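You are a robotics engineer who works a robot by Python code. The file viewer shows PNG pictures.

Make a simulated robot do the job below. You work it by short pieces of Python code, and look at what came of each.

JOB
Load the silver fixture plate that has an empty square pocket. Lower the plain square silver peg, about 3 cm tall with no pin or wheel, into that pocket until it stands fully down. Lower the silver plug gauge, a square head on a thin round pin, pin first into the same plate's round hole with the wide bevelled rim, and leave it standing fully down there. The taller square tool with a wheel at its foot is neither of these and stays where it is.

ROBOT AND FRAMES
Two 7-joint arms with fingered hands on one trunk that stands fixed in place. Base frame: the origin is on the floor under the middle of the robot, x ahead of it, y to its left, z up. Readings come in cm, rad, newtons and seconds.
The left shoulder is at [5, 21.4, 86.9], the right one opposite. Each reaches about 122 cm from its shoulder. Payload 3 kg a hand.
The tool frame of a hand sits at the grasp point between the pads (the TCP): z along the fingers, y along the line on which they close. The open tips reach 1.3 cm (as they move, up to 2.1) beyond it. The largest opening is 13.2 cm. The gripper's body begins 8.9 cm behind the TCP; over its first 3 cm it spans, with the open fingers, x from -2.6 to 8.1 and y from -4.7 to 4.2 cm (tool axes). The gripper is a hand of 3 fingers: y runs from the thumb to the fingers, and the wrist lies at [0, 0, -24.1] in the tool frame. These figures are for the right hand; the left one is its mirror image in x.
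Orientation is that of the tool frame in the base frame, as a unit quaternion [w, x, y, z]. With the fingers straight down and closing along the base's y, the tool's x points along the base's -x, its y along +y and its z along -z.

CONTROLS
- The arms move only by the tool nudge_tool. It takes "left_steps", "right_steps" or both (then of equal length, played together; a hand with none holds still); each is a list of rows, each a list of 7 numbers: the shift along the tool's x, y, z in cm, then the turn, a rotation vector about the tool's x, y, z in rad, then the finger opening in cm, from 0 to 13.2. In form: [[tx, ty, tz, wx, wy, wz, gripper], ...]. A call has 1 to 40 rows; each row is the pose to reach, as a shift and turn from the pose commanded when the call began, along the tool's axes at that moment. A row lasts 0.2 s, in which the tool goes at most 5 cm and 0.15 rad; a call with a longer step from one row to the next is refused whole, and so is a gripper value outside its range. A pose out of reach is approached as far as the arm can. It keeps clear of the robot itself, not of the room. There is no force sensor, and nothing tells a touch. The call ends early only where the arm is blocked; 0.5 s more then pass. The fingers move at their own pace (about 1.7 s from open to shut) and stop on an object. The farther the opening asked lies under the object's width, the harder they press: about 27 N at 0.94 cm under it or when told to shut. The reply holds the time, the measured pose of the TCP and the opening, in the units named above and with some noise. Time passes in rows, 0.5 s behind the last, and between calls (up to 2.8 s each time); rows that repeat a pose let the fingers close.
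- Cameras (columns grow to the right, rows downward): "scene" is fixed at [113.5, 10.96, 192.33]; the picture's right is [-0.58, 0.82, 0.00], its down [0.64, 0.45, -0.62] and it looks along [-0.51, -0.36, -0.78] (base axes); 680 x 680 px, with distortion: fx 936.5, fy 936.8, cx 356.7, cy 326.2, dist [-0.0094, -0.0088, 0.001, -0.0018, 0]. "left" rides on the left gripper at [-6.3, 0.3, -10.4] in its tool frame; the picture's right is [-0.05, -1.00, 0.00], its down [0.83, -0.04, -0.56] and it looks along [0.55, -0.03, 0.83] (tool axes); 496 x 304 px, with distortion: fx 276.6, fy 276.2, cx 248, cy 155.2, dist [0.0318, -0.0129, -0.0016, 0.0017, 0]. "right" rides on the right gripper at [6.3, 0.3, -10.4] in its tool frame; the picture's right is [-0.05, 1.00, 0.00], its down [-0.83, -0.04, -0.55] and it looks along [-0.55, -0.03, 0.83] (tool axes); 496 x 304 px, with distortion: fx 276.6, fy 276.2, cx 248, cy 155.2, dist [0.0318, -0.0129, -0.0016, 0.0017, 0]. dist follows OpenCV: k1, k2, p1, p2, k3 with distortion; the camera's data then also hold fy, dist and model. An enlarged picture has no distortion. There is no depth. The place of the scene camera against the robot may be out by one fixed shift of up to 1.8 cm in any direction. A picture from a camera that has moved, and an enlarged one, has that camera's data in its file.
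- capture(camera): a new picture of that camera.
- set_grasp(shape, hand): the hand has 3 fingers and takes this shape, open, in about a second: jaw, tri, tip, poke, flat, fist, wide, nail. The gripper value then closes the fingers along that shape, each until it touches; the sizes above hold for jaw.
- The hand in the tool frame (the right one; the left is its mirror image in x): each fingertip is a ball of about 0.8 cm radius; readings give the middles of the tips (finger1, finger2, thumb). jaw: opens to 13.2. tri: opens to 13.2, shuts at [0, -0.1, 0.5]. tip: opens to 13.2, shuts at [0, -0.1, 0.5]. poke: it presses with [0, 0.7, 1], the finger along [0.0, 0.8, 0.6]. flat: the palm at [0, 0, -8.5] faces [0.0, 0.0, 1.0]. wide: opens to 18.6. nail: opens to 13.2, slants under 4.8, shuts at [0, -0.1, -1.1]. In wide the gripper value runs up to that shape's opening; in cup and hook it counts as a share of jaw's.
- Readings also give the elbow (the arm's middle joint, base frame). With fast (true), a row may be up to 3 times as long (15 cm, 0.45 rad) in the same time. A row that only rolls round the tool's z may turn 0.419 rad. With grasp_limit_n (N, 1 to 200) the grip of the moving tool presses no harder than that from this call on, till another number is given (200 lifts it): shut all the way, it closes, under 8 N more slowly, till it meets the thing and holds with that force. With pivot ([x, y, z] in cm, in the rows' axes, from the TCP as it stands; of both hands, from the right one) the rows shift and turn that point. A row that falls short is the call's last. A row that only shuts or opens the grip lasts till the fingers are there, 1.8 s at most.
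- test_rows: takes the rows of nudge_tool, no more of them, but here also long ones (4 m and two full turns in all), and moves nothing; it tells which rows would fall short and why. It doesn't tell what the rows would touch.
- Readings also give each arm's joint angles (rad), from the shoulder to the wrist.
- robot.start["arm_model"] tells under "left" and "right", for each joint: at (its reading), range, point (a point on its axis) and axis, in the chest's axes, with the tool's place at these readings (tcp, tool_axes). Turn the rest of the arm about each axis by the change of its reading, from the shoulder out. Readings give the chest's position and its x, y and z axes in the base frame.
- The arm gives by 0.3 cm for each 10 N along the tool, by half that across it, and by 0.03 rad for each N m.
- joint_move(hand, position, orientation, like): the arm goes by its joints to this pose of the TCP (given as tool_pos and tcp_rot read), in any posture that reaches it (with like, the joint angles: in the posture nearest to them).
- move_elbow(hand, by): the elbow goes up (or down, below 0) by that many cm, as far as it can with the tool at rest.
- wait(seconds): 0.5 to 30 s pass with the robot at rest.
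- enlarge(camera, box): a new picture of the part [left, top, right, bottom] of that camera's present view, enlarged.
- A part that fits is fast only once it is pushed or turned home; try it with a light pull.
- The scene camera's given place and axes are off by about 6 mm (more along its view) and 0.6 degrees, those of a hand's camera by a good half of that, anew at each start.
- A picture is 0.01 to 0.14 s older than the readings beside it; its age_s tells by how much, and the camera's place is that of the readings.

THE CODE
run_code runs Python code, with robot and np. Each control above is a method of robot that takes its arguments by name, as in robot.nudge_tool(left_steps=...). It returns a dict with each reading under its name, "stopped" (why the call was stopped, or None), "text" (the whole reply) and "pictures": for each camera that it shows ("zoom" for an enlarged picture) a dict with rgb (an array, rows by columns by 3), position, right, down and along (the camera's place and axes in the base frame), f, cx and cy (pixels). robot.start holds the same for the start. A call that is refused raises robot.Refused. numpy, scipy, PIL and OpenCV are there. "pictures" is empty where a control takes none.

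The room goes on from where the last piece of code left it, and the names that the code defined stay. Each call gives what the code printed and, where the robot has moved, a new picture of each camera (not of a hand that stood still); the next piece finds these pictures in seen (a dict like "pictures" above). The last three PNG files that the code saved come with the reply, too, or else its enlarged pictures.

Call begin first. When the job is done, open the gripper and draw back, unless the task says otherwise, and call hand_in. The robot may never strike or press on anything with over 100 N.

Request:
begin()

```text
The code runs in /workdir/runs/start0.
clock: 0.0
left_tool_pos: [43.03, -7.14, 117.01]
left_tcp_rot: [0.0, 0.233, 0.972, 0.0]
left_finger_gap: 13.2
left_shape: jaw
left_fingertips: [[-1.18, 7.43, 0.48], [1.2, 7.36, 0.51], [0.02, -7.56, 0.43]]
left_joint angles: [-0.642, 0.073, 0.0, 0.291, 0.0, 0.585, 1.742]
left_elbow: [23.19, 7.6, 147.97]
right_tool_pos: [35.14, -40.02, 116.44]
right_tcp_rot: [-0.001, 0.233, 0.972, 0.0]
right_finger_gap: 13.22
right_shape: jaw
right_fingertips: [[1.28, 7.43, 0.47], [-1.22, 7.37, 0.5], [0.07, -7.53, 0.42]]
right_joint angles: [0.548, -0.035, 0.003, 0.401, -0.007, 0.546, -1.648]
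right_elbow: [13.68, -27.05, 149.61]
chest position: [0.01, 0.06, 95.46]
chest axes: [[1.0, 0.0, 0.0], [0.0, 1.0, 0.0], [0.0, 0.0, 1.0]]
at 0 s; pictures: scene, right, left
```

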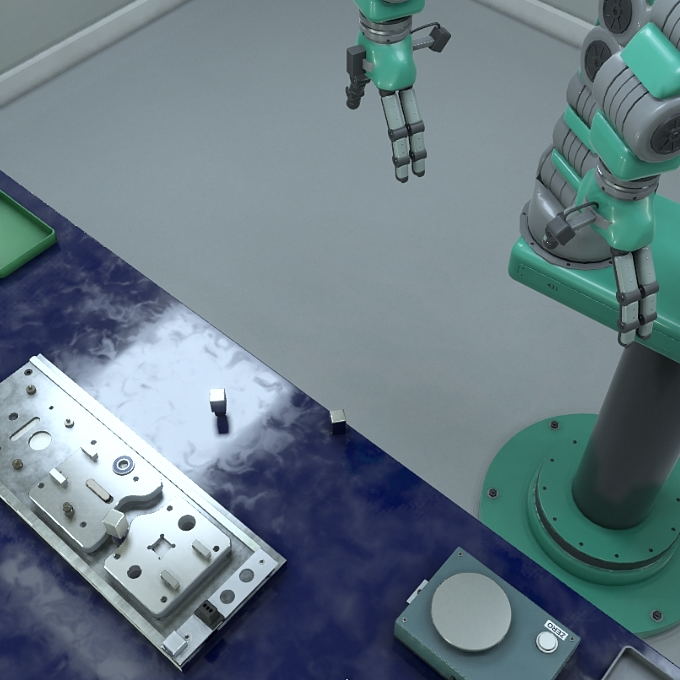

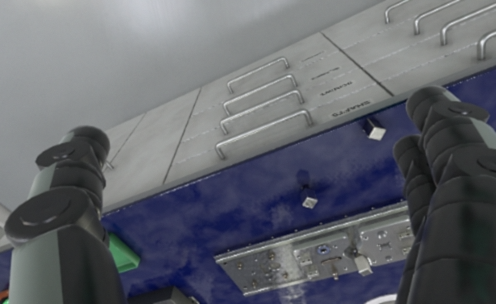

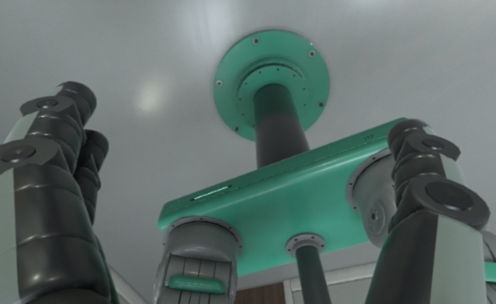

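```python
import numpy as np, cv2
from PIL import Image
print(robot.start.keys())
for k,v in robot.start['pictures'].items():
    print(k,{a:b for a,b in v.items() if a!='rgb'})
print(robot.start['arm_model'])
r1=robot.enlarge(camera='scene',box=[0,340,300,680])
r2=robot.enlarge(camera='scene',box=[190,360,370,460])
r3=robot.enlarge(camera='scene',box=[80,470,240,630])
print(r1['text'])
print({a:b for a,b in r1['pictures']['zoom'].items() if a!='rgb'}, r1['pictures']['zoom']['rgb'].shape)
```

```text
dict_keys(['stopped', 'text', 'clock', 'left_tool_pos', 'left_tcp_rot', 'left_finger_gap', 'left_shape', 'left_fingertips', 'left_joint angles', 'left_elbow', 'right_tool_pos', 'right_tcp_rot', 'right_finger_gap', 'right_shape', 'right_fingertips', 'right_joint angles', 'right_elbow', 'chest position', 'chest axes', 'pictures', 'arm_model'])
scene {'position': array([113.5 ,  10.96, 192.33]), 'right': array([-0.5759,  0.8175,  0.    ]), 'down': array([ 0.6388,  0.4499, -0.6241]), 'along': array([-0.5102, -0.3594, -0.7813]), 'f': 936.5, 'cx': 356.7, 'cy': 326.2, 'fy': 936.8, 'dist': array([-0.0094, -0.0088,  0.001 , -0.0018,  0.    ]), 'model': 'radial', 'age_s': 0.055}
right {'position': array([ 29.77, -36.78, 126.74]), 'right': array([5.007e-01, 8.656e-01, 8.000e-04]), 'down': array([ 0.7205, -0.4172,  0.5539]), 'along': array([ 0.4798, -0.2768, -0.8326]), 'f': 276.6, 'cx': 248.0, 'cy': 155.2, 'fy': 276.2, 'dist': array([ 0.0318, -0.0129, -0.0016,  0.0017,  0.    ]), 'model': 'radial', 'age_s': 0.022}
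left {'position': array([ 48.93,  -9.5 , 127.28]), 'right': array([-4.068e-01, -9.135e-01,  5.000e-04]), 'down': array([-0.7595,  0.3385,  0.5554]), 'along': array([-0.5076,  0.2256, -0.8315]), 'f': 276.6, 'cx': 248.0, 'cy': 155.2, 'fy': 276.2, 'dist': array([ 0.0318, -0.0129, -0.0016,  0.0017,  0.    ]), 'model': 'radial', 'age_s': 0.022}
{'left': {'at': [-0.64315, 0.07313, 0.0, 0.29199, 0.0, 0.58451, 1.74219], 'range': [[-2.46091, 2.46091], [-0.41888, 0.64577], [-0.62832, 0.62832], [-0.29671, 0.64577], [-2.86234, 2.86234], [-0.68068, 0.68068], [-3.00197, 3.00197]], 'point': [[5.0, 21.38, -8.5], [6.33, 20.38, 15.05], [8.96, 18.4, 29.84], [23.01, 7.88, 52.57], [28.97, 3.42, 53.95], [43.04, -7.13, 45.86], [43.05, -7.13, 39.86]], 'axis': [[0.0, 0.0, 1.0], [1.799, 2.4008, 0.0], [-1.5622, 1.1706, 0.4352], [2.3986, 3.201, 0.0], [-0.7869, 0.5896, -0.1822], [1.799, 2.4008, -0.0001], [-0.0002, 0.0002, 1.0]], 'slides': [False, False, False, False, False, False, False], 'tcp': [43.05, -7.14, 21.73], 'tool_axes': [[-0.8908, 0.4544, -0.0002], [0.4544, 0.8908, -0.0001], [0.0002, -0.0002, -1.0]]}, 'right': {'at': [0.54856, -0.03403, 0.00384, 0.40125, -0.00785, 0.54646, -1.64742], 'range': [[-2.46091, 2.46091], [-0.41888, 0.64577], [-0.62832, 0.62832], [-0.29671, 0.64577], [-2.86234, 2.86234], [-0.68068, 0.68068], [-3.00197, 3.00197]], 'point': [[5.0, -21.37, -8.5], [4.34, -20.97, 15.13], [3.0, -20.19, 30.2], [14.08, -27.17, 54.2], [20.53, -31.11, 54.72], [35.2, -40.07, 45.21], [35.2, -40.07, 39.21]], 'axis': [[0.0, 0.0, -1.0], [1.5644, 2.5598, 0.0], [1.6976, -1.0375, 0.2042], [2.0831, 3.4146, 0.031], [0.8514, -0.52, 0.0684], [1.5638, 2.5602, -0.0001], [-0.0003, 0.0002, -1.0]], 'slides': [False, False, False, False, False, False, False], 'tcp': [35.2, -40.06, 21.07], 'tool_axes': [[-0.8908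, 0.4544, 0.0004], [0.4544, 0.8908, 0.0], [-0.0003, 0.0002, -1.0]]}}
2.00 times; it has an f, cx and cy of its own
{'position': array([113.5 ,  10.96, 192.33]), 'right': array([-0.5759,  0.8175,  0.    ]), 'down': array([ 0.6388,  0.4499, -0.6241]), 'along': array([-0.5102, -0.3594, -0.7813]), 'f': 1871.6, 'cx': 715.2, 'cy': -27.4, 'age_s': 0.055} (680, 680, 3)
at 0 s; pictures: 002_zoom.png, 003_zoom.png, 004_zoom.png
```

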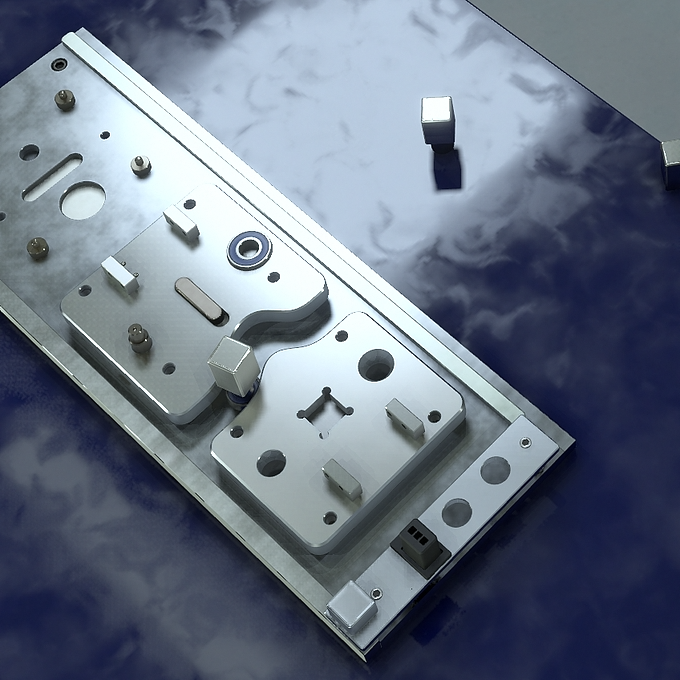

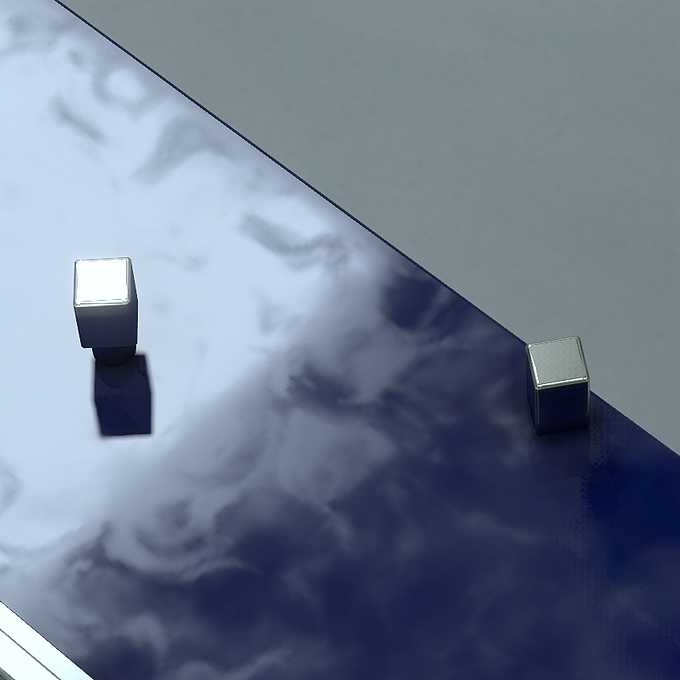

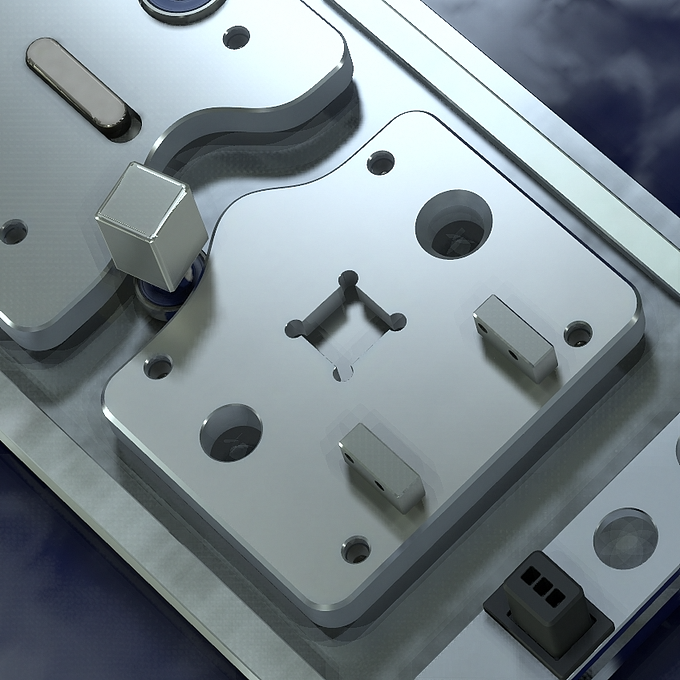

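```python
from scipy.spatial.transform import Rotation as Rot
def ray(p,u,v):
    if p.get('dist') is not None:
        K=np.array([[p['f'],0,p['cx']],[0,p.get('fy',p['f']),p['cy']],[0,0,1.]])
        x,y=cv2.undistortPoints(np.array([[[u,v]]],float),K,np.array(p['dist']))[0,0]
    else:
        x=(u-p['cx'])/p['f']; y=(v-p['cy'])/p.get('fy',p['f'])
    d=np.array(p['right'])*x+np.array(p['down'])*y+np.array(p['along'])
    return np.array(p['position'],float), d/np.linalg.norm(d)
def onz(p,u,v,z):
    o,d=ray(p,u,v); return o+d*(z-o[2])/d[2]
def tri(*obs):
    A=np.zeros((3,3));b=np.zeros(3);rs=[]
    for p,u,v in obs:
        o,d=ray(p,u,v);M=np.eye(3)-np.outer(d,d);A+=M;b+=M@o;rs.append((o,M))
    X=np.linalg.solve(A,b)
    return X,[float(np.linalg.norm(M@(X-o))) for o,M in rs]
def proj(p,X):
    X=np.atleast_2d(X)-np.array(p['position'])
    c=np.stack([X@p['right'],X@p['down'],X@p['along']],1)
    K=np.array([[p['f'],0,p['cx']],[0,p.get('fy',p['f']),p['cy']],[0,0,1.]])
    d=np.array(p['dist']) if p.get('dist') is not None else np.zeros(5)
    return cv2.projectPoints(c,np.zeros(3),np.zeros(3),K,d)[0][:,0]
np.set_printoptions(precision=3,suppress=True)
S0=robot.start['pictures']['scene'];R0=robot.start['pictures']['right']
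print(tri((S0,218,395),(R0,310,203)))
print(tri((S0,338,415),(R0,377,134)))
print(tri((S0,123,464),(R0,323,249)))
print(tri((S0,114,518),(R0,366,272)))
a=robot.enlarge(camera='scene',box=[188,378,248,438])
b=robot.enlarge(camera='right',box=[280,100,420,290])
c=robot.enlarge(camera='scene',box=[120,500,220,600])
```

```text
(array([ 66.336, -44.773,  89.16 ]), [0.06394994549417715, 0.06394994549415718])
(array([ 59.013, -30.141,  87.987]), [0.2611504212544483, 0.2611504212544478])
(array([ 81.013, -47.993,  88.351]), [0.22193803159352044, 0.221938031593501])
(array([ 87.971, -41.96 ,  91.648]), [0.12333257662521643, 0.12333257662521907])
at 0 s; pictures: 005_zoom.png, 006_zoom.png, 007_zoom.png
```

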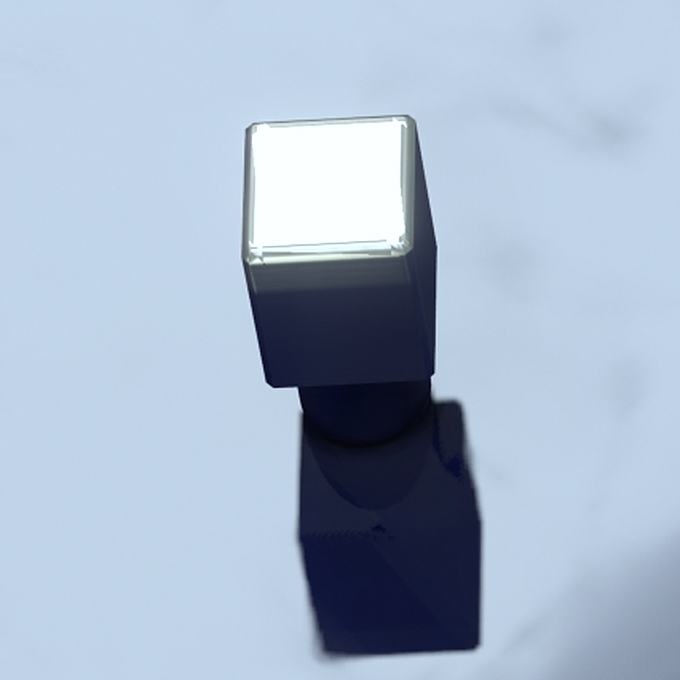

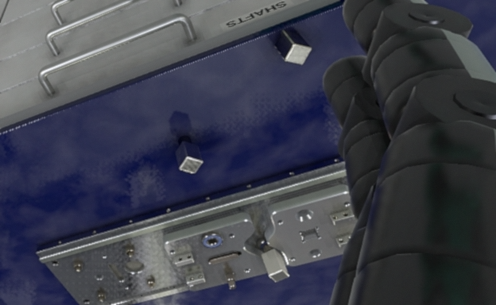

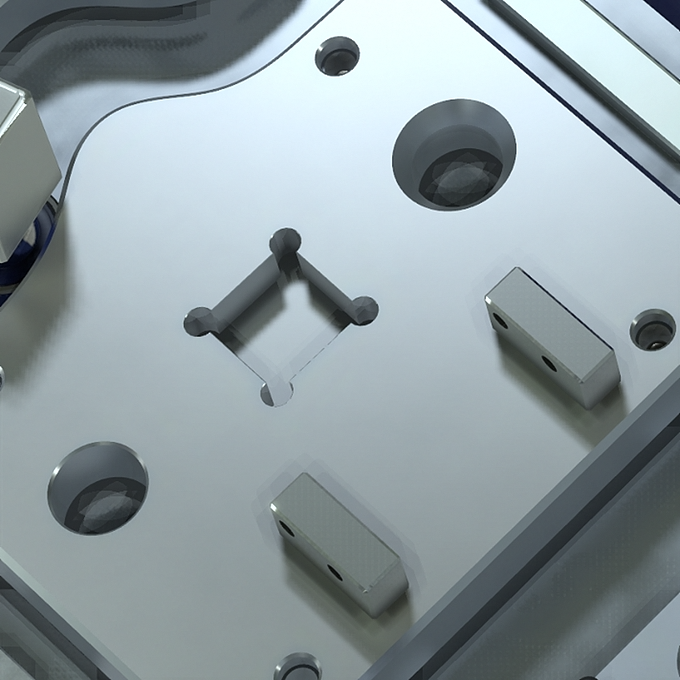

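```python
def q2R(q): return Rot.from_quat([q[1],q[2],q[3],q[0]]).as_matrix()
def R2q(R):
    q=Rot.from_matrix(R).as_quat(); return [q[3],q[0],q[1],q[2]]
def Rz(deg): return Rot.from_euler('z',deg,degrees=True).as_matrix()
RD=np.diag([-1.,1,-1])
def down(yaw): return Rz(yaw)@RD
st=robot.start
cmd={'right':[np.array(st['right_tool_pos']),q2R(st['right_tcp_rot']),13.2],'left':[np.array(st['left_tool_pos']),q2R(st['left_tcp_rot']),13.2]}
print(cmd['right'][1])
def mkrows(hand,P,R=None,g=None,step=3.0,astep=0.12,hold=0,n=None):
    p0,R0_,g0=cmd[hand]
    if R is None:R=R0_
    if g is None:g=g0
    d=R0_.T@(np.array(P,float)-p0); w=Rot.from_matrix(R0_.T@R).as_rotvec()
    if n is None: n=max(1,int(np.ceil(max(np.linalg.norm(d)/step,np.linalg.norm(w)/astep))))
    rows=[[*map(float,d*i/n),*map(float,w*i/n),float(g)] for i in range(1,n+1)]
    return rows+[rows[-1]]*hold,R,g
last=None
def move(hand,P,R=None,g=None,step=3.0,astep=0.12,hold=1,verbose=True,**kw):
    global last
    rows,R,g=mkrows(hand,P,R,g,step,astep,hold)
    r=robot.nudge_tool(**{hand+'_steps':rows},**kw)
    cmd[hand]=[np.array(P,float),R,g]; last=r
    if verbose or r['stopped']: rep(hand,r)
    return r
def rep(hand,r):
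    Rm=q2R(r[hand+'_tcp_rot']);e=Rot.from_matrix(Rm@cmd[hand][1].T).as_rotvec()
    print('t',r['clock'],'pos',r[hand+'_tool_pos'],'err',np.array(r[hand+'_tool_pos'])-cmd[hand][0],'rot err deg',np.degrees(e),'gap',r[hand+'_finger_gap'],'stopped',r['stopped'])
def test(hand,P,R):
    rows,_,_=mkrows(hand,P,R,None,n=1)
    return robot.test_rows(**{hand+'_steps':rows})['text']
for nm,(u,v),z in [('pocket',(161.5,547.5),88),('bevel',(186.8,522.8),88),('plain',(134.4,571.8),88),('blk1',(201,547),89),('blk2',(170,577),89),('wheeltool',(114,517),92)]:
    print(nm,onz(S0,u,v,z))
Z=c['pictures']['zoom']
cs=np.array([onz(Z,u,v,88) for u,v in [(285,241),(364,310),(277,392),(199,321)]]);print(cs)
for i in range(4):
    d=cs[(i+1)%4]-cs[i];print(np.linalg.norm(d),np.degrees(np.arctan2(d[1],d[0])))
Z=a['pictures']['zoom']
cs=np.array([onz(Z,u,v,89.2) for u,v in [(246,123),(415,115),(412,254),(243,264)]]);print(cs)
for i in range(4):
    d=cs[(i+1)%4]-cs[i];print(np.linalg.norm(d),np.degrees(np.arctan2(d[1],d[0])))
Z=r2['pictures']['zoom']
cs=np.array([onz(Z,u,v,88) for u,v in [(526,344),(580,336),(589,381),(534,390)]]);print(cs)
for i in range(4):
    d=cs[(i+1)%4]-cs[i];print(np.linalg.norm(d),np.degrees(np.arctan2(d[1],d[0])))
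for P in [(59,-30,88),(66,-45,89),(86,-35,90),(86,-35,105)]:
  for yaw in [-90,-45,0,45,90]:
    print(P,yaw,test('right',P,down(yaw)))
```

```text
[[-0.891  0.453 -0.002]
 [ 0.453  0.891  0.   ]
 [ 0.002 -0.    -1.   ]]
pocket [ 86.595 -36.608  88.   ]
bevel [ 82.407 -36.299  88.   ]
plain [ 90.725 -37.114  88.   ]
blk1 [ 84.105 -32.36   89.   ]
blk2 [ 89.029 -32.823  89.   ]
wheeltool [ 87.975 -42.003  92.   ]
[[ 85.406 -37.633  88.   ]
 [ 85.586 -35.589  88.   ]
 [ 87.621 -35.789  88.   ]
 [ 87.419 -37.828  88.   ]]
2.052004570605601 84.9723948886577
2.044981847279925 -5.602992837938941
2.049567967520896 -95.64659052716547
2.022816904300328 174.46310934900782
[[ 66.236 -46.374  89.2  ]
 [ 65.    -44.819  89.2  ]
 [ 66.535 -43.569  89.2  ]
 [ 67.779 -45.091  89.2  ]]
1.9861842289291973 128.4736396498037
1.9791108289286623 39.17461219910861
1.9657498583897979 -50.73688655941833
2.006548693759196 -140.2460643015566
[[ 59.27  -31.697  88.   ]
 [ 57.902 -30.34   88.   ]
 [ 59.247 -28.988  88.   ]
 [ 60.653 -30.339  88.   ]]
1.9269566345201765 135.2222193681803
1.907384078769768 45.14186412797088
1.9499635569031413 -43.85443982119269
1.9389719137720312 -135.52921091299004
(59, -30, 88) -90 every row is in reach
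right fingertips at the last pose, as now bent (base frame): [[66.5, -28.9, 87.6], [66.5, -31.3, 87.6], [51.6, -30.1, 87.6]]
(59, -30, 88) -45 every row is in reach
right fingertips at the last pose, as now bent (base frame): [[63.5, -24.0, 87.5], [65.2, -25.7, 87.5], [53.8, -35.4, 87.6]]
(59, -30, 88) 0 every row is in reach
right fingertips at the last pose, as now bent (base frame): [[57.9, -22.7, 87.5], [60.3, -22.7, 87.5], [59.1, -37.6, 87.6]]
(59, -30, 88) 45 every row is in reach
right fingertips at the last pose, as now bent (base frame): [[53.0, -25.7, 87.5], [54.7, -24.0, 87.5], [64.4, -35.4, 87.7]]
(59, -30, 88) 90 every row is in reach
right fingertips at the last pose, as now bent (base frame): [[51.7, -31.3, 87.5], [51.7, -28.9, 87.5], [66.6, -30.1, 87.7]]
(66, -45, 89) -90 every row is in reach
right fingertips at the last pose, as now bent (base frame): [[73.5, -43.9, 88.6], [73.5, -46.3, 88.6], [58.6, -45.1, 88.6]]
(66, -45, 89) -45 every row is in reach
right fingertips at the last pose, as now bent (base frame): [[70.5, -39.0, 88.6], [72.2, -40.7, 88.6], [60.8, -50.4, 88.6]]
(66, -45, 89) 0 every row is in reach
right fingertips at the last pose, as now bent (base frame): [[64.9, -37.7, 88.6], [67.3, -37.7, 88.6], [66.1, -52.6, 88.7]]
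(66, -45, 89) 45 every row is in reach
right fingertips at the last pose, as now bent (base frame): [[60.0, -40.7, 88.5], [61.7, -39.0, 88.5], [71.4, -50.4, 88.7]]
(66, -45, 89) 90 right hand would fall short: row 1 (row 1: joint 7 at its end (1 is at the shoulder); short by 6.8 cm and 0.332 rad; another posture of the arm reaches the last pose)
right fingertips at the last pose, as now bent (base frame): [[58.7, -46.3, 88.5], [58.7, -43.9, 88.5], [73.6, -45.1, 88.7]]
(86, -35, 90) -90 right hand would fall short: row 1 (row 1: joint 6 at its end (1 is at the shoulder); short by 4.4 cm and 0.087 rad; no clear posture reaches the last pose from here; it does with the tool turned by [0.192, -0.192, 0.0] rad about the base axes)
right fingertips at the last pose, as now bent (base frame): [[93.5, -33.9, 89.6], [93.5, -36.3, 89.6], [78.6, -35.1, 89.7]]
(86, -35, 90) -45 right hand would fall short: row 1 (row 1: joint 6 at its end (1 is at the shoulder); short by 4.4 cm and 0.017 rad; no clear posture reaches the last pose from here; it does with the tool turned by [0.192, -0.192, 0.0] rad about the base axes)
right fingertips at the last pose, as now bent (base frame): [[90.5, -29.0, 89.6], [92.2, -30.7, 89.6], [80.8, -40.4, 89.7]]
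(86, -35, 90) 0 right hand would fall short: row 1 (row 1: joint 6 at its end (1 is at the shoulder); short by 4.4 cm and 0.035 rad; no clear posture reaches the last pose from here; it does with the tool turned by [0.192, -0.192, 0.0] rad about the base axes)
right fingertips at the last pose, as now bent (base frame): [[84.9, -27.7, 89.6], [87.3, -27.7, 89.6], [86.1, -42.6, 89.7]]
(86, -35, 90) 45 right hand would fall short: row 1 (row 1: joint 6 at its end (1 is at the shoulder); short by 4.5 cm and 0.105 rad; no clear posture reaches the last pose from here; it does with the tool turned by [-0.192, -0.192, 0.0] rad about the base axes)
right fingertips at the last pose, as now bent (base frame): [[80.0, -30.7, 89.6], [81.7, -29.0, 89.6], [91.4, -40.4, 89.7]]
(86, -35, 90) 90 right hand would fall short: row 1 (row 1: joint 6, 7 at its end (1 is at the shoulder); short by 5.7 cm and 0.192 rad; no clear posture reaches the last pose from here; it does with the tool turned by [0.0, -0.262, 0.0] rad about the base axes)
right fingertips at the last pose, as now bent (base frame): [[78.7, -36.3, 89.6], [78.7, -33.9, 89.6], [93.6, -35.1, 89.7]]
(86, -35, 105) -90 right hand would fall short: row 1 (row 1: joint 6 at its end (1 is at the shoulder); short by 12.7 cm and 0.262 rad; no clear posture reaches the last pose from here; it does with the tool turned by [0.367, -0.367, 0.0] rad about the base axes)
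right fingertips at the last pose, as now bent (base frame): [[93.5, -33.9, 104.6], [93.5, -36.3, 104.6], [78.6, -35.1, 104.7]]
(86, -35, 105) -45 right hand would fall short: row 1 (row 1: joint 6 at its end (1 is at the shoulder); short by 12.7 cm and 0.07 rad; no clear posture reaches the last pose from here; it does with the tool turned by [0.367, -0.367, 0.0] rad about the base axes)
right fingertips at the last pose, as now bent (base frame): [[90.5, -29.0, 104.6], [92.2, -30.7, 104.6], [80.8, -40.4, 104.7]]
(86, -35, 105) 0 right hand would fall short: row 1 (row 1: joint 6 at its end (1 is at the shoulder); short by 12.7 cm and 0.122 rad; no clear posture reaches the last pose from here; it does with the tool turned by [0.367, -0.367, 0.0] rad about the base axes)
right fingertips at the last pose, as now bent (base frame): [[84.9, -27.7, 104.6], [87.3, -27.7, 104.6], [86.1, -42.6, 104.7]]
(86, -35, 105) 45 right hand would fall short: row 1 (row 1: joint 6 at its end (1 is at the shoulder); short by 12.7 cm and 0.297 rad; no clear posture reaches the last pose from here; it does with the tool turned by [-0.367, -0.367, 0.0] rad about the base axes)
right fingertips at the last pose, as now bent (base frame): [[80.0, -30.7, 104.6], [81.7, -29.0, 104.6], [91.4, -40.4, 104.7]]
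(86, -35, 105) 90 right hand would fall short: row 1 (row 1: joint 6 at its end (1 is at the shoulder); short by 12.6 cm and 0.489 rad; no clear posture reaches the last pose from here; it does with the tool turned by [0.0, -0.524, 0.0] rad about the base axes)
right fingertips at the last pose, as now bent (base frame): [[78.7, -36.3, 104.6], [78.7, -33.9, 104.6], [93.6, -35.1, 104.7]]
at 0 s; pictures: scene
```

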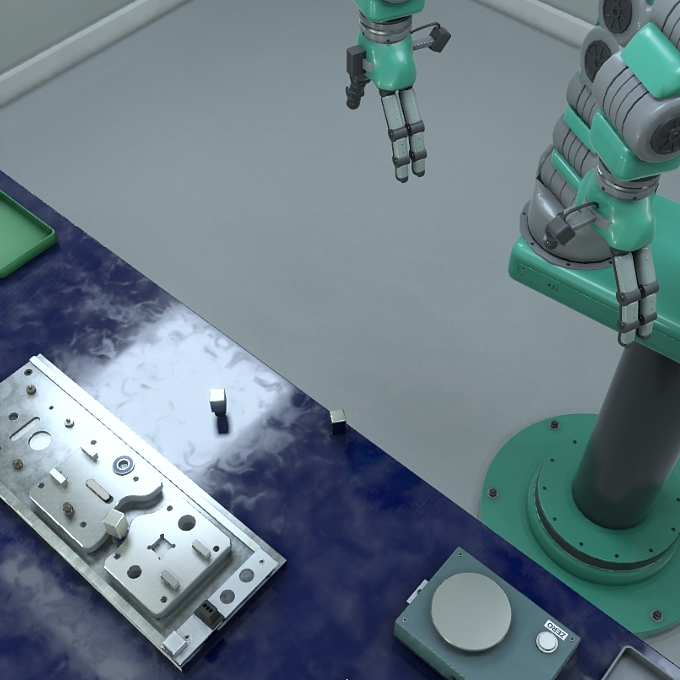

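```python
def Ry(deg): return Rot.from_euler('y',deg,degrees=True).as_matrix()
def pose(yaw,tilt): return Rz(yaw)@Ry(-tilt)@RD
for tilt in [12,16,20,25,30]:
    for P,yaw in [((86.6,-36.6,89.5),-5),((86.6,-36.6,94),-5),((86.6,-36.6,98),-5),((59.3,-30.3,87),45),((59.3,-30.3,87),-45),((59.3,-30.3,97),45),((59.3,-30.3,97),-45),((66.4,-45,88),39),((66.4,-45,88),-51)]:
        print(tilt,P,yaw,test('right',P,pose(yaw,tilt)).split('\n')[0][:150])
ims=[]
for sh in ['jaw','tri','tip','nail']:
    r=robot.set_grasp(shape=sh,hand='right')
    print(sh,r['right_finger_gap'],r['right_fingertips'])
    for g in [4,2]:
        r=move('right',cmd['right'][0],g=g,verbose=False)
        print('  ',g,r['right_finger_gap'],r['right_fingertips'], list(r['pictures'].keys()))
    ims.append((robot.capture(camera='right')['pictures']['right']['rgb'],robot.enlarge(camera='scene',box=[300,40,480,220])['pictures']['zoom']['rgb']))
Image.fromarray(np.vstack([np.hstack([ims[0][0],ims[1][0]]),np.hstack([ims[2][0],ims[3][0]])])).save('a.png')
Image.fromarray(np.vstack([np.hstack([ims[0][1],ims[1][1]]),np.hstack([ims[2][1],ims[3][1]])])).save('b.png')
```

```text
12 (86.6, -36.6, 89.5) -5 every row is in reach
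12 (86.6, -36.6, 94) -5 every row is in reach
12 (86.6, -36.6, 98) -5 every row is in reach
12 (59.3, -30.3, 87) 45 every row is in reach
12 (59.3, -30.3, 87) -45 every row is in reach
12 (59.3, -30.3, 97) 45 every row is in reach
12 (59.3, -30.3, 97) -45 every row is in reach
12 (66.4, -45, 88) 39 every row is in reach
12 (66.4, -45, 88) -51 every row is in reach
16 (86.6, -36.6, 89.5) -5 every row is in reach
16 (86.6, -36.6, 94) -5 every row is in reach
16 (86.6, -36.6, 98) -5 every row is in reach
16 (59.3, -30.3, 87) 45 every row is in reach
16 (59.3, -30.3, 87) -45 every row is in reach
16 (59.3, -30.3, 97) 45 every row is in reach
16 (59.3, -30.3, 97) -45 every row is in reach
16 (66.4, -45, 88) 39 every row is in reach
16 (66.4, -45, 88) -51 every row is in reach
20 (86.6, -36.6, 89.5) -5 every row is in reach
20 (86.6, -36.6, 94) -5 every row is in reach
20 (86.6, -36.6, 98) -5 every row is in reach
20 (59.3, -30.3, 87) 45 every row is in reach
20 (59.3, -30.3, 87) -45 every row is in reach
20 (59.3, -30.3, 97) 45 every row is in reach
20 (59.3, -30.3, 97) -45 every row is in reach
20 (66.4, -45, 88) 39 every row is in reach
20 (66.4, -45, 88) -51 every row is in reach
25 (86.6, -36.6, 89.5) -5 every row is in reach
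25 (86.6, -36.6, 94) -5 every row is in reach
25 (86.6, -36.6, 98) -5 every row is in reach
25 (59.3, -30.3, 87) 45 every row is in reach
25 (59.3, -30.3, 87) -45 every row is in reach
25 (59.3, -30.3, 97) 45 every row is in reach
25 (59.3, -30.3, 97) -45 every row is in reach
25 (66.4, -45, 88) 39 every row is in reach
25 (66.4, -45, 88) -51 every row is in reach
30 (86.6, -36.6, 89.5) -5 every row is in reach
30 (86.6, -36.6, 94) -5 every row is in reach
30 (86.6, -36.6, 98) -5 every row is in reach
30 (59.3, -30.3, 87) 45 every row is in reach
30 (59.3, -30.3, 87) -45 every row is in reach
30 (59.3, -30.3, 97) 45 every row is in reach
30 (59.3, -30.3, 97) -45 every row is in reach
30 (66.4, -45, 88) 39 every row is in reach
30 (66.4, -45, 88) -51 every row is in reach
jaw 13.22 [[1.28, 7.43, 0.47], [-1.22, 7.37, 0.5], [0.07, -7.53, 0.42]]
   4 4.06 [[1.22, 2.82, 0.55], [-1.17, 2.85, 0.49], [-0.01, -2.86, 0.37]] []
   2 2.07 [[1.16, 1.67, 0.48], [-1.18, 1.73, 0.49], [-0.01, -1.92, 0.44]] []
tri 13.2 [[1.29, 7.15, 0.57], [-1.23, 7.24, 0.61], [-0.03, -7.31, 0.42]]
   4 3.94 [[1.18, 2.7, 0.47], [-1.2, 2.68, 0.5], [0.01, -2.78, 0.39]] []
   2 2.04 [[1.24, 1.74, 0.43], [-1.17, 1.68, 0.52], [-0.01, -1.93, 0.4]] []
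tip 13.18 [[1.27, 7.22, 0.69], [-1.16, 7.25, 0.63], [0.03, -7.44, 0.4]]
   4 3.93 [[1.22, 2.74, 0.46], [-1.24, 2.68, 0.51], [0.05, -2.93, 0.34]] []
   2 2.01 [[1.22, 1.79, 0.46], [-1.2, 1.8, 0.52], [-0.01, -1.77, 0.44]] []
nail 12.46 [[1.16, 7.14, 0.68], [-1.21, 7.12, 0.57], [0.0, -7.33, 0.48]]
   4 3.95 [[1.24, 2.7, -1.04], [-1.21, 2.64, -1.03], [-0.07, -2.92, -1.18]] []
   2 1.91 [[1.23, 1.8, -1.09], [-1.27, 1.84, -1.13], [0.04, -1.95, -1.28]] []
at 20 s; pictures: scene, right, a.png, b.png
```

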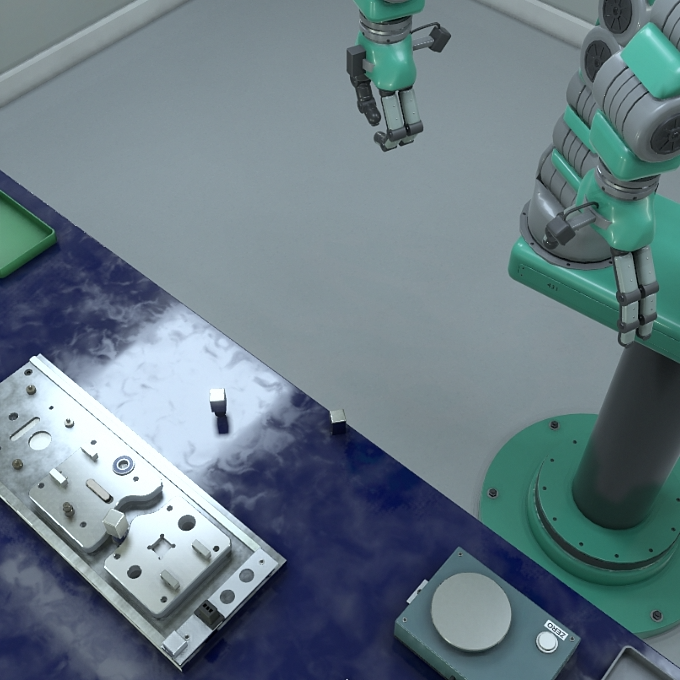

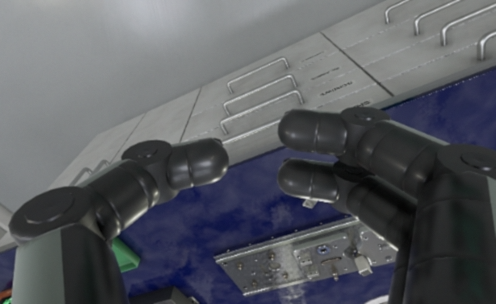

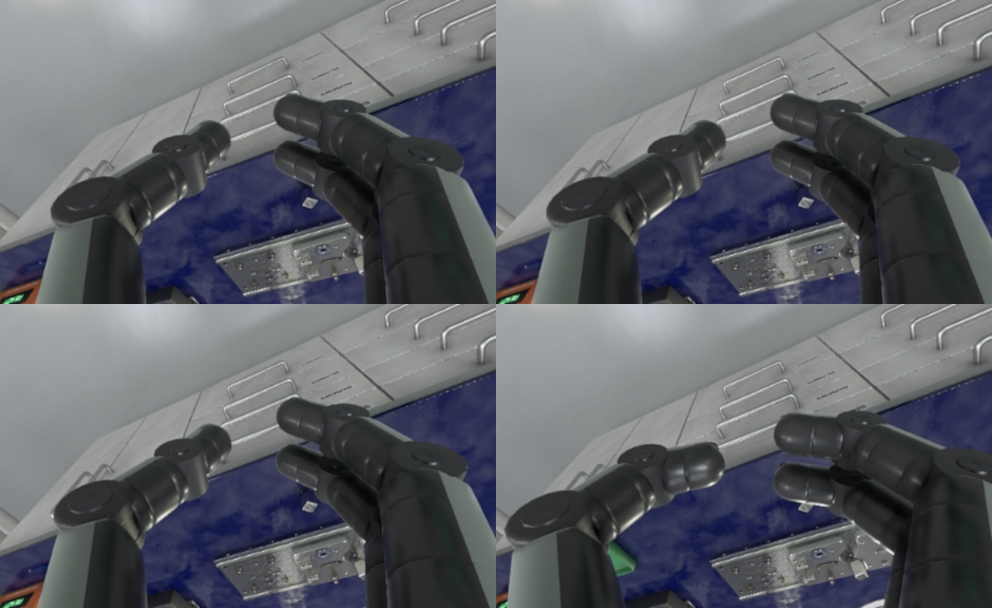

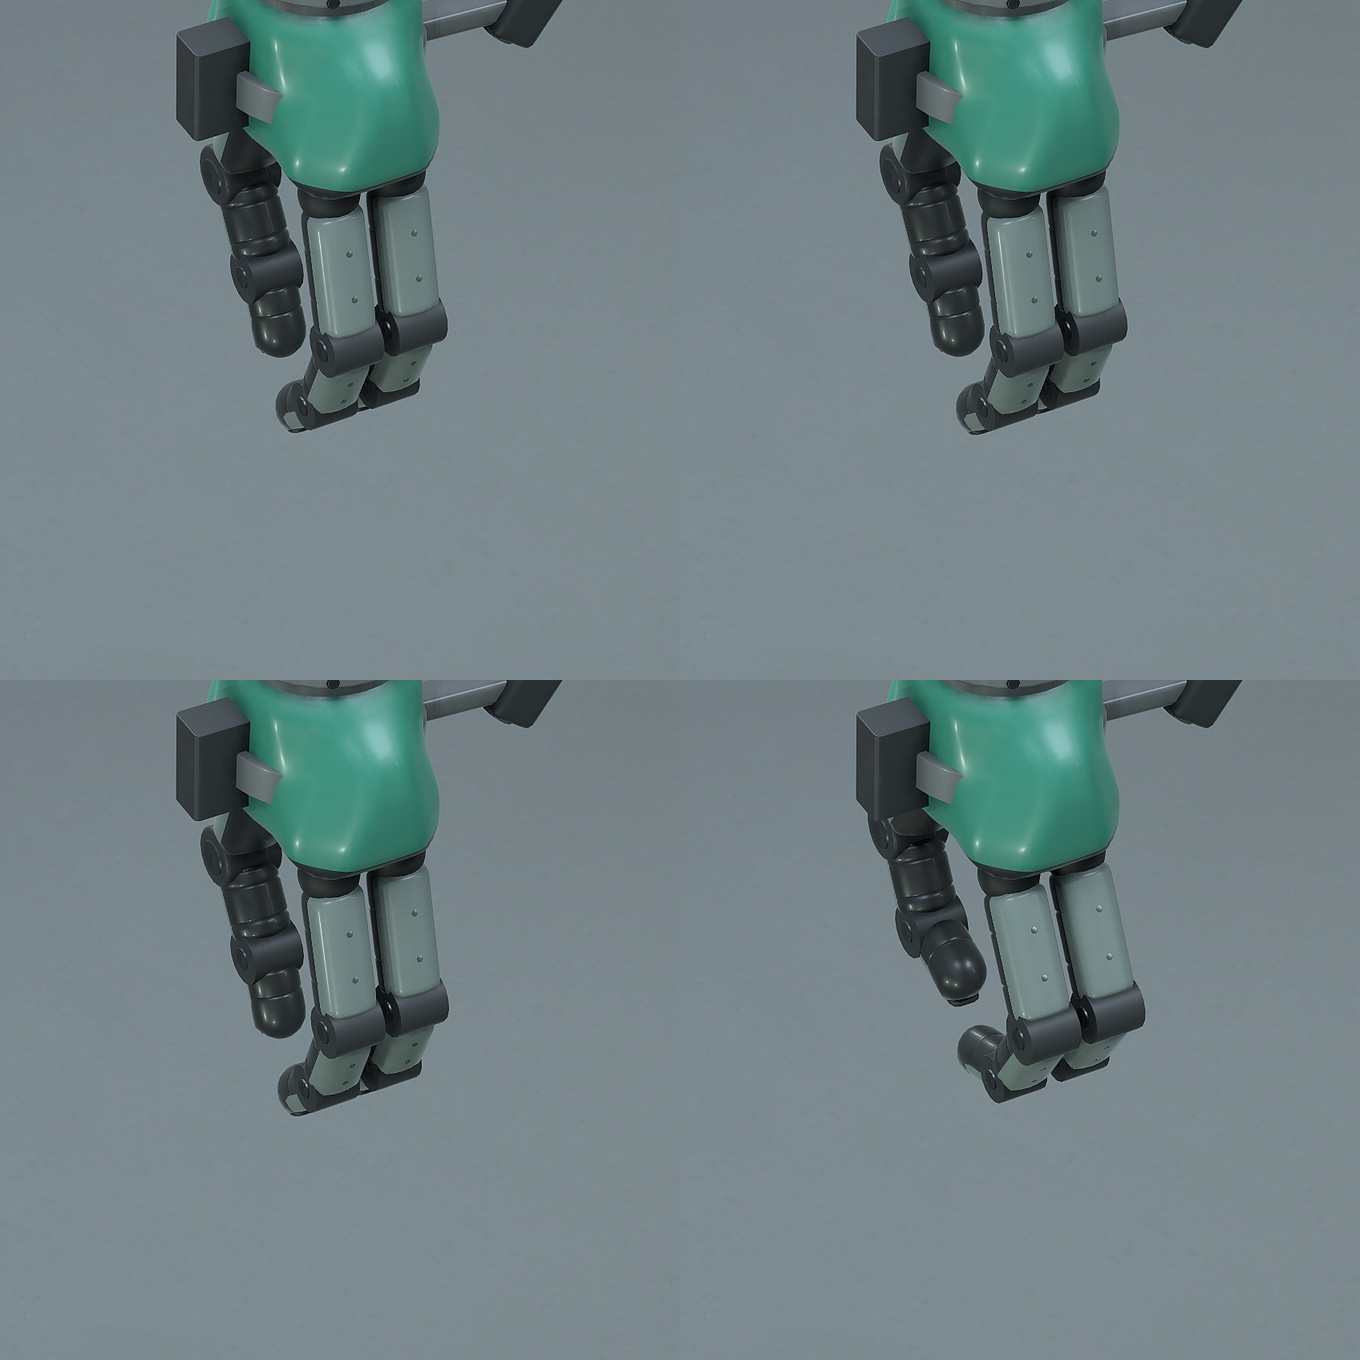

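```python
r=robot.set_grasp(shape='jaw',hand='right'); cmd['right'][2]=13.2
views=[]
def snap(hand='right',name=None):
    r=robot.capture(camera=hand); p=r['pictures'][hand]
    return p
def zoom(cam,X,mag=4,P=None):
    P=P or robot.capture(camera=cam)['pictures'][cam]
    u,v=proj(P,X)[0]; H,W=P['rgb'].shape[:2]
    w,h=W/mag/2,H/mag/2
    u=min(max(u,w),W-w);v=min(max(v,h),H-h)
    return robot.enlarge(camera=cam,box=[int(round(u-w)),int(round(v-h)),int(round(u+w)),int(round(v+h))])['pictures']['zoom']
print(test('right',(58,-33,100),pose(-20,14)))
r=move('right',(58,-33,100),pose(-20,14),13.2,hold=2)
print(r['text'])
r=robot.capture(camera='right');print(r['text']);print(r.keys())
```

```text
every row is in reach
right fingertips at the last pose, as now bent (base frame): [[59.6, -25.9, 99.2], [61.8, -26.7, 99.8], [55.6, -40.2, 99.6]]
t 23.4 pos [58.11, -33.14, 100.07] err [ 0.11 -0.14  0.07] rot err deg [ 0.007 -0.121 -0.077] gap 13.18 stopped None
clock: 23.4
left_tool_pos: [43.03, -7.13, 117.01]
left_tcp_rot: [0.0, 0.233, 0.972, 0.0]
left_finger_gap: 13.2
left_shape: jaw
left_fingertips: [[-1.18, 7.43, 0.48], [1.2, 7.36, 0.51], [0.02, -7.56, 0.43]]
left_joint angles: [-0.642, 0.073, 0.0, 0.291, 0.0, 0.585, 1.742]
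left_elbow: [23.19, 7.6, 147.97]
right_tool_pos: [58.11, -33.14, 100.07]
right_tcp_rot: [0.121, 0.173, 0.977, -0.021]
right_finger_gap: 13.18
right_shape: jaw
right_fingertips: [[1.11, 7.45, 0.52], [-1.16, 7.34, 0.54], [-0.07, -7.56, 0.41]]
right_joint angles: [0.262, 0.079, -0.079, 0.447, 0.155, 0.291, -1.511]
right_elbow: [31.13, -24.57, 141.08]
right joints allow a turn about the tool's z of: [4.887, -2.094]
chest position: [0.01, 0.06, 95.46]
chest axes: [[1.0, 0.0, 0.0], [0.0, 1.0, 0.0], [0.0, 0.0, 1.0]]
taken
dict_keys(['stopped', 'text', 'taken', 'pictures'])
at 23 s; pictures: scene, right
```

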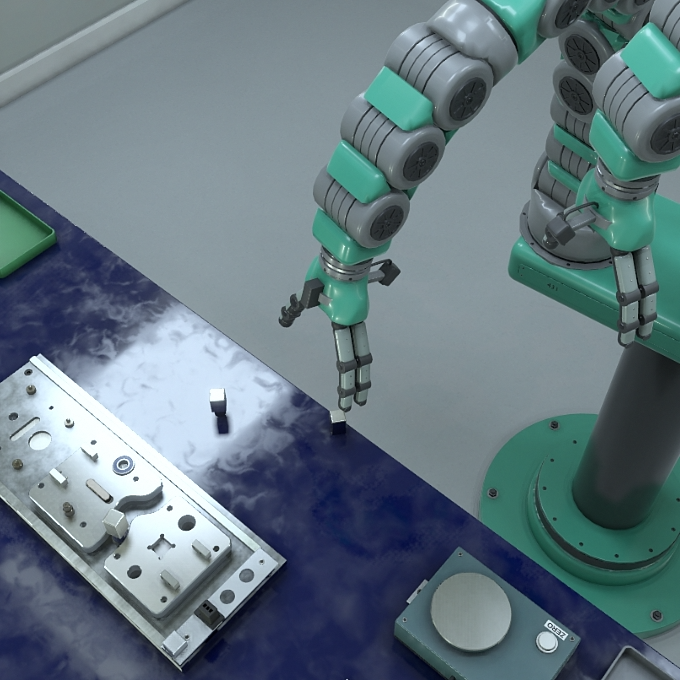

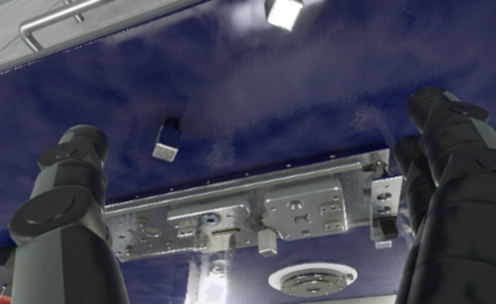

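```python
POC=np.array([86.6,-36.6,88.])
def survey(P,R,targets,hand='right'):
    t=test(hand,P,R)
    if not t.startswith('every'): print('skip',t); return None
    r=move(hand,P,R,hold=3)
    full=robot.capture(camera=hand)['pictures'][hand]
    zs=[zoom(hand,X,m,full) for X,m in targets]
    views.append(dict(hand=hand,full=full,z=zs,r=r,cmd=(np.array(P,float),R)))
    return views[-1]
v=survey((80,-36,97),pose(-5,12),[(POC,3)])
v=survey((80,-31,97),pose(-45,12),[(POC,3)])
v=survey((82,-40,97),pose(35,14),[(POC,3)])
for i,v in enumerate(views):
    Image.fromarray(v['z'][0]['rgb']).resize((992,608),Image.BICUBIC).save(f'v{i}.png')
print(views[0]['z'][0]['rgb'].shape,{a:b for a,b in views[0]['z'][0].items() if a!='rgb'})
```

```text
t 25.7 pos [79.98, -36.05, 97.07] err [-0.02 -0.05  0.07] rot err deg [-0.16  -0.065 -0.09 ] gap 13.18 stopped None
t 27.6 pos [80.11, -31.18, 97.03] err [ 0.11 -0.18  0.03] rot err deg [ 0.099 -0.104 -0.171] gap 13.18 stopped None
t 30.8 pos [81.92, -40.26, 97.06] err [-0.08 -0.26  0.06] rot err deg [-0.277 -0.054 -0.207] gap 13.18 stopped None
(305, 496, 3) {'position': array([ 71.88, -34.91, 105.88]), 'right': array([0.137, 0.991, 0.011]), 'down': array([ 0.689, -0.103,  0.718]), 'along': array([ 0.712, -0.091, -0.696]), 'f': 829.3, 'cx': 243.8, 'cy': 242.7, 'age_s': 0.027}
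at 31 s; pictures: scene, right, v0.png, v1.png, v2.png
```

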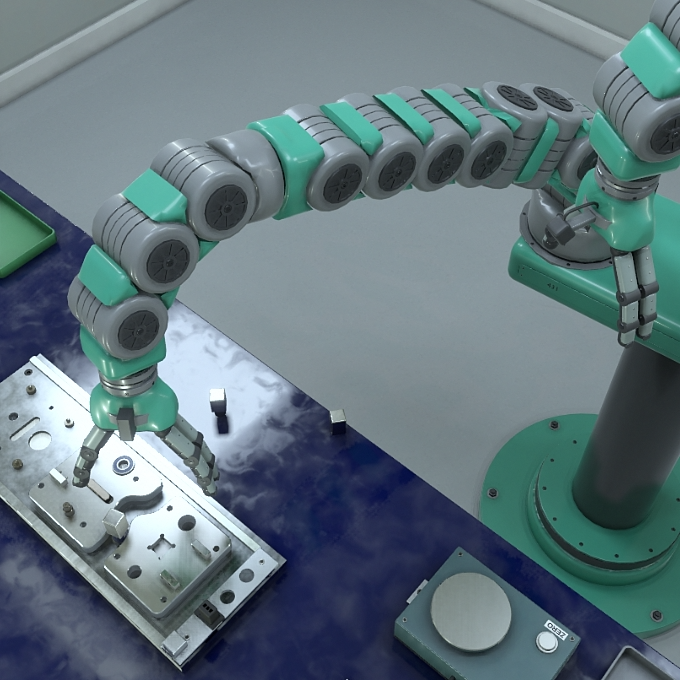

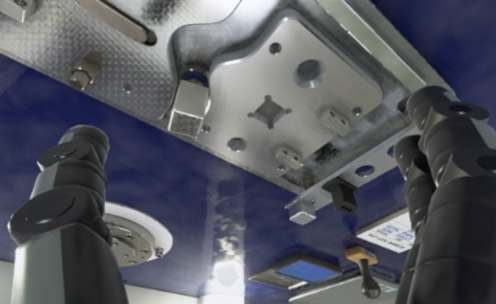

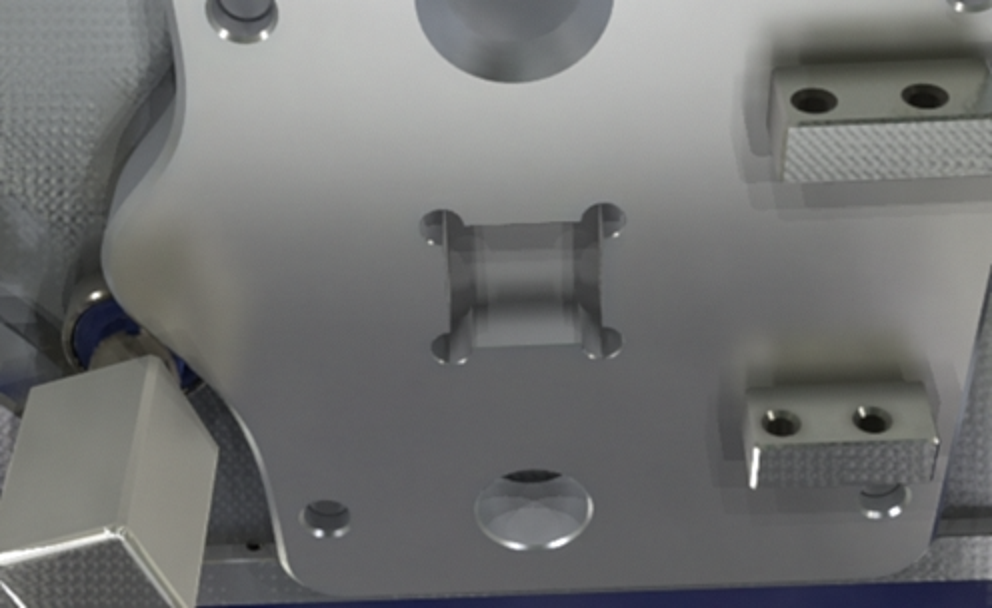

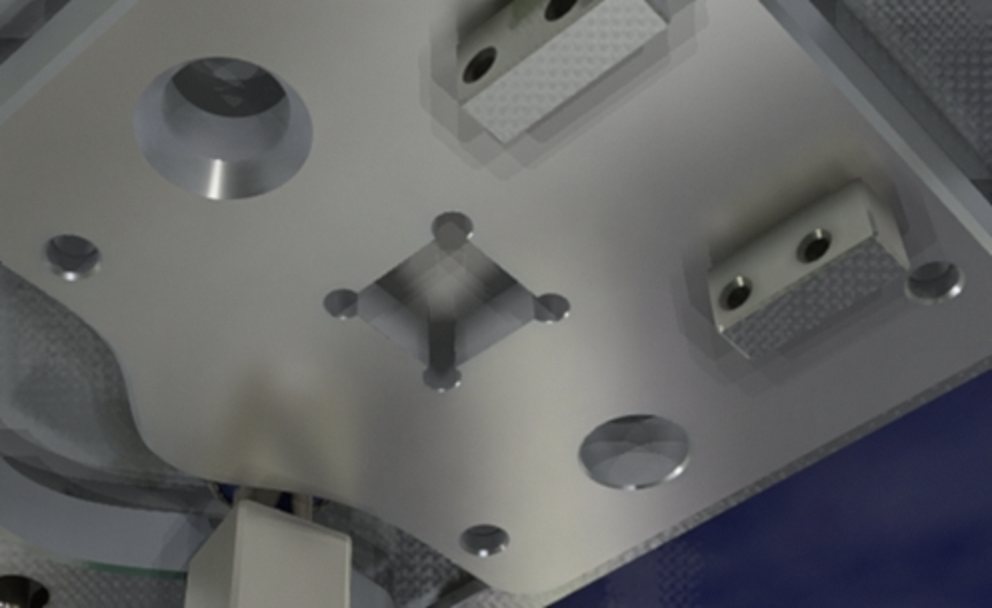

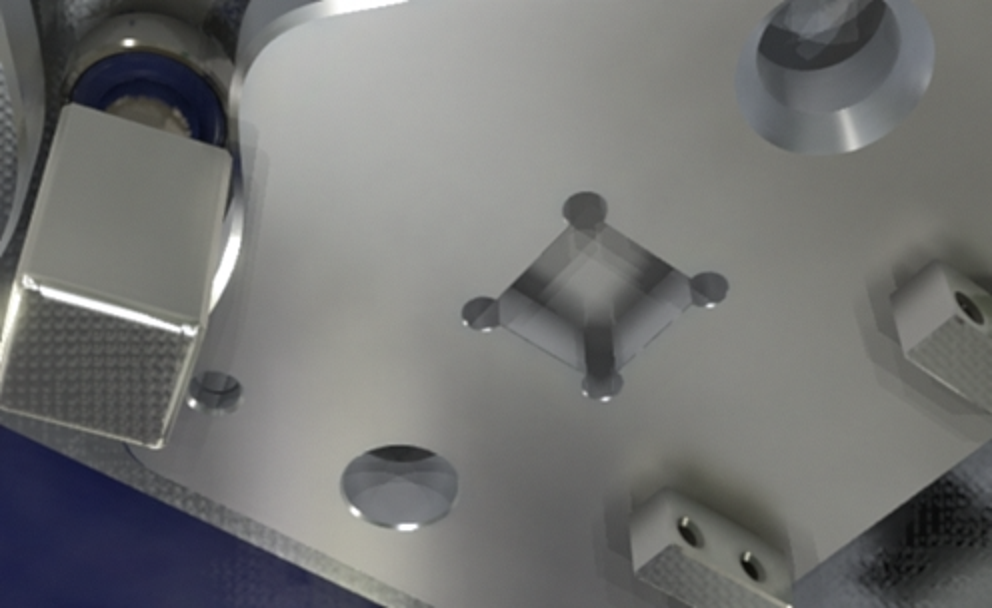

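```python
v=survey((84,-36,96),pose(-5,10),[(POC,3)])
v=survey((74,-36,103),pose(-5,10),[(POC,4)])
v=survey((72,-37,93),pose(0,25),[(POC,3)])
for i,v in enumerate(views):
    if i>2: Image.fromarray(v['z'][0]['rgb']).resize((992,608),Image.BICUBIC).save(f'v{i}.png')
print(len(views))
```

```text
t 32.7 pos [83.99, -36.12, 96.17] err [-0.01 -0.12  0.17] rot err deg [-0.017  0.007 -0.066] gap 13.18 stopped None
t 34.4 pos [73.88, -35.98, 103.04] err [-0.12  0.02  0.04] rot err deg [-0.027  0.007  0.048] gap 13.18 stopped None
t 35.9 pos [71.93, -37.03, 93.05] err [-0.07 -0.03  0.05] rot err deg [-0.025  0.042  0.112] gap 13.18 stopped None
6
at 36 s; pictures: scene, right, v3.png, v4.png, v5.png
```

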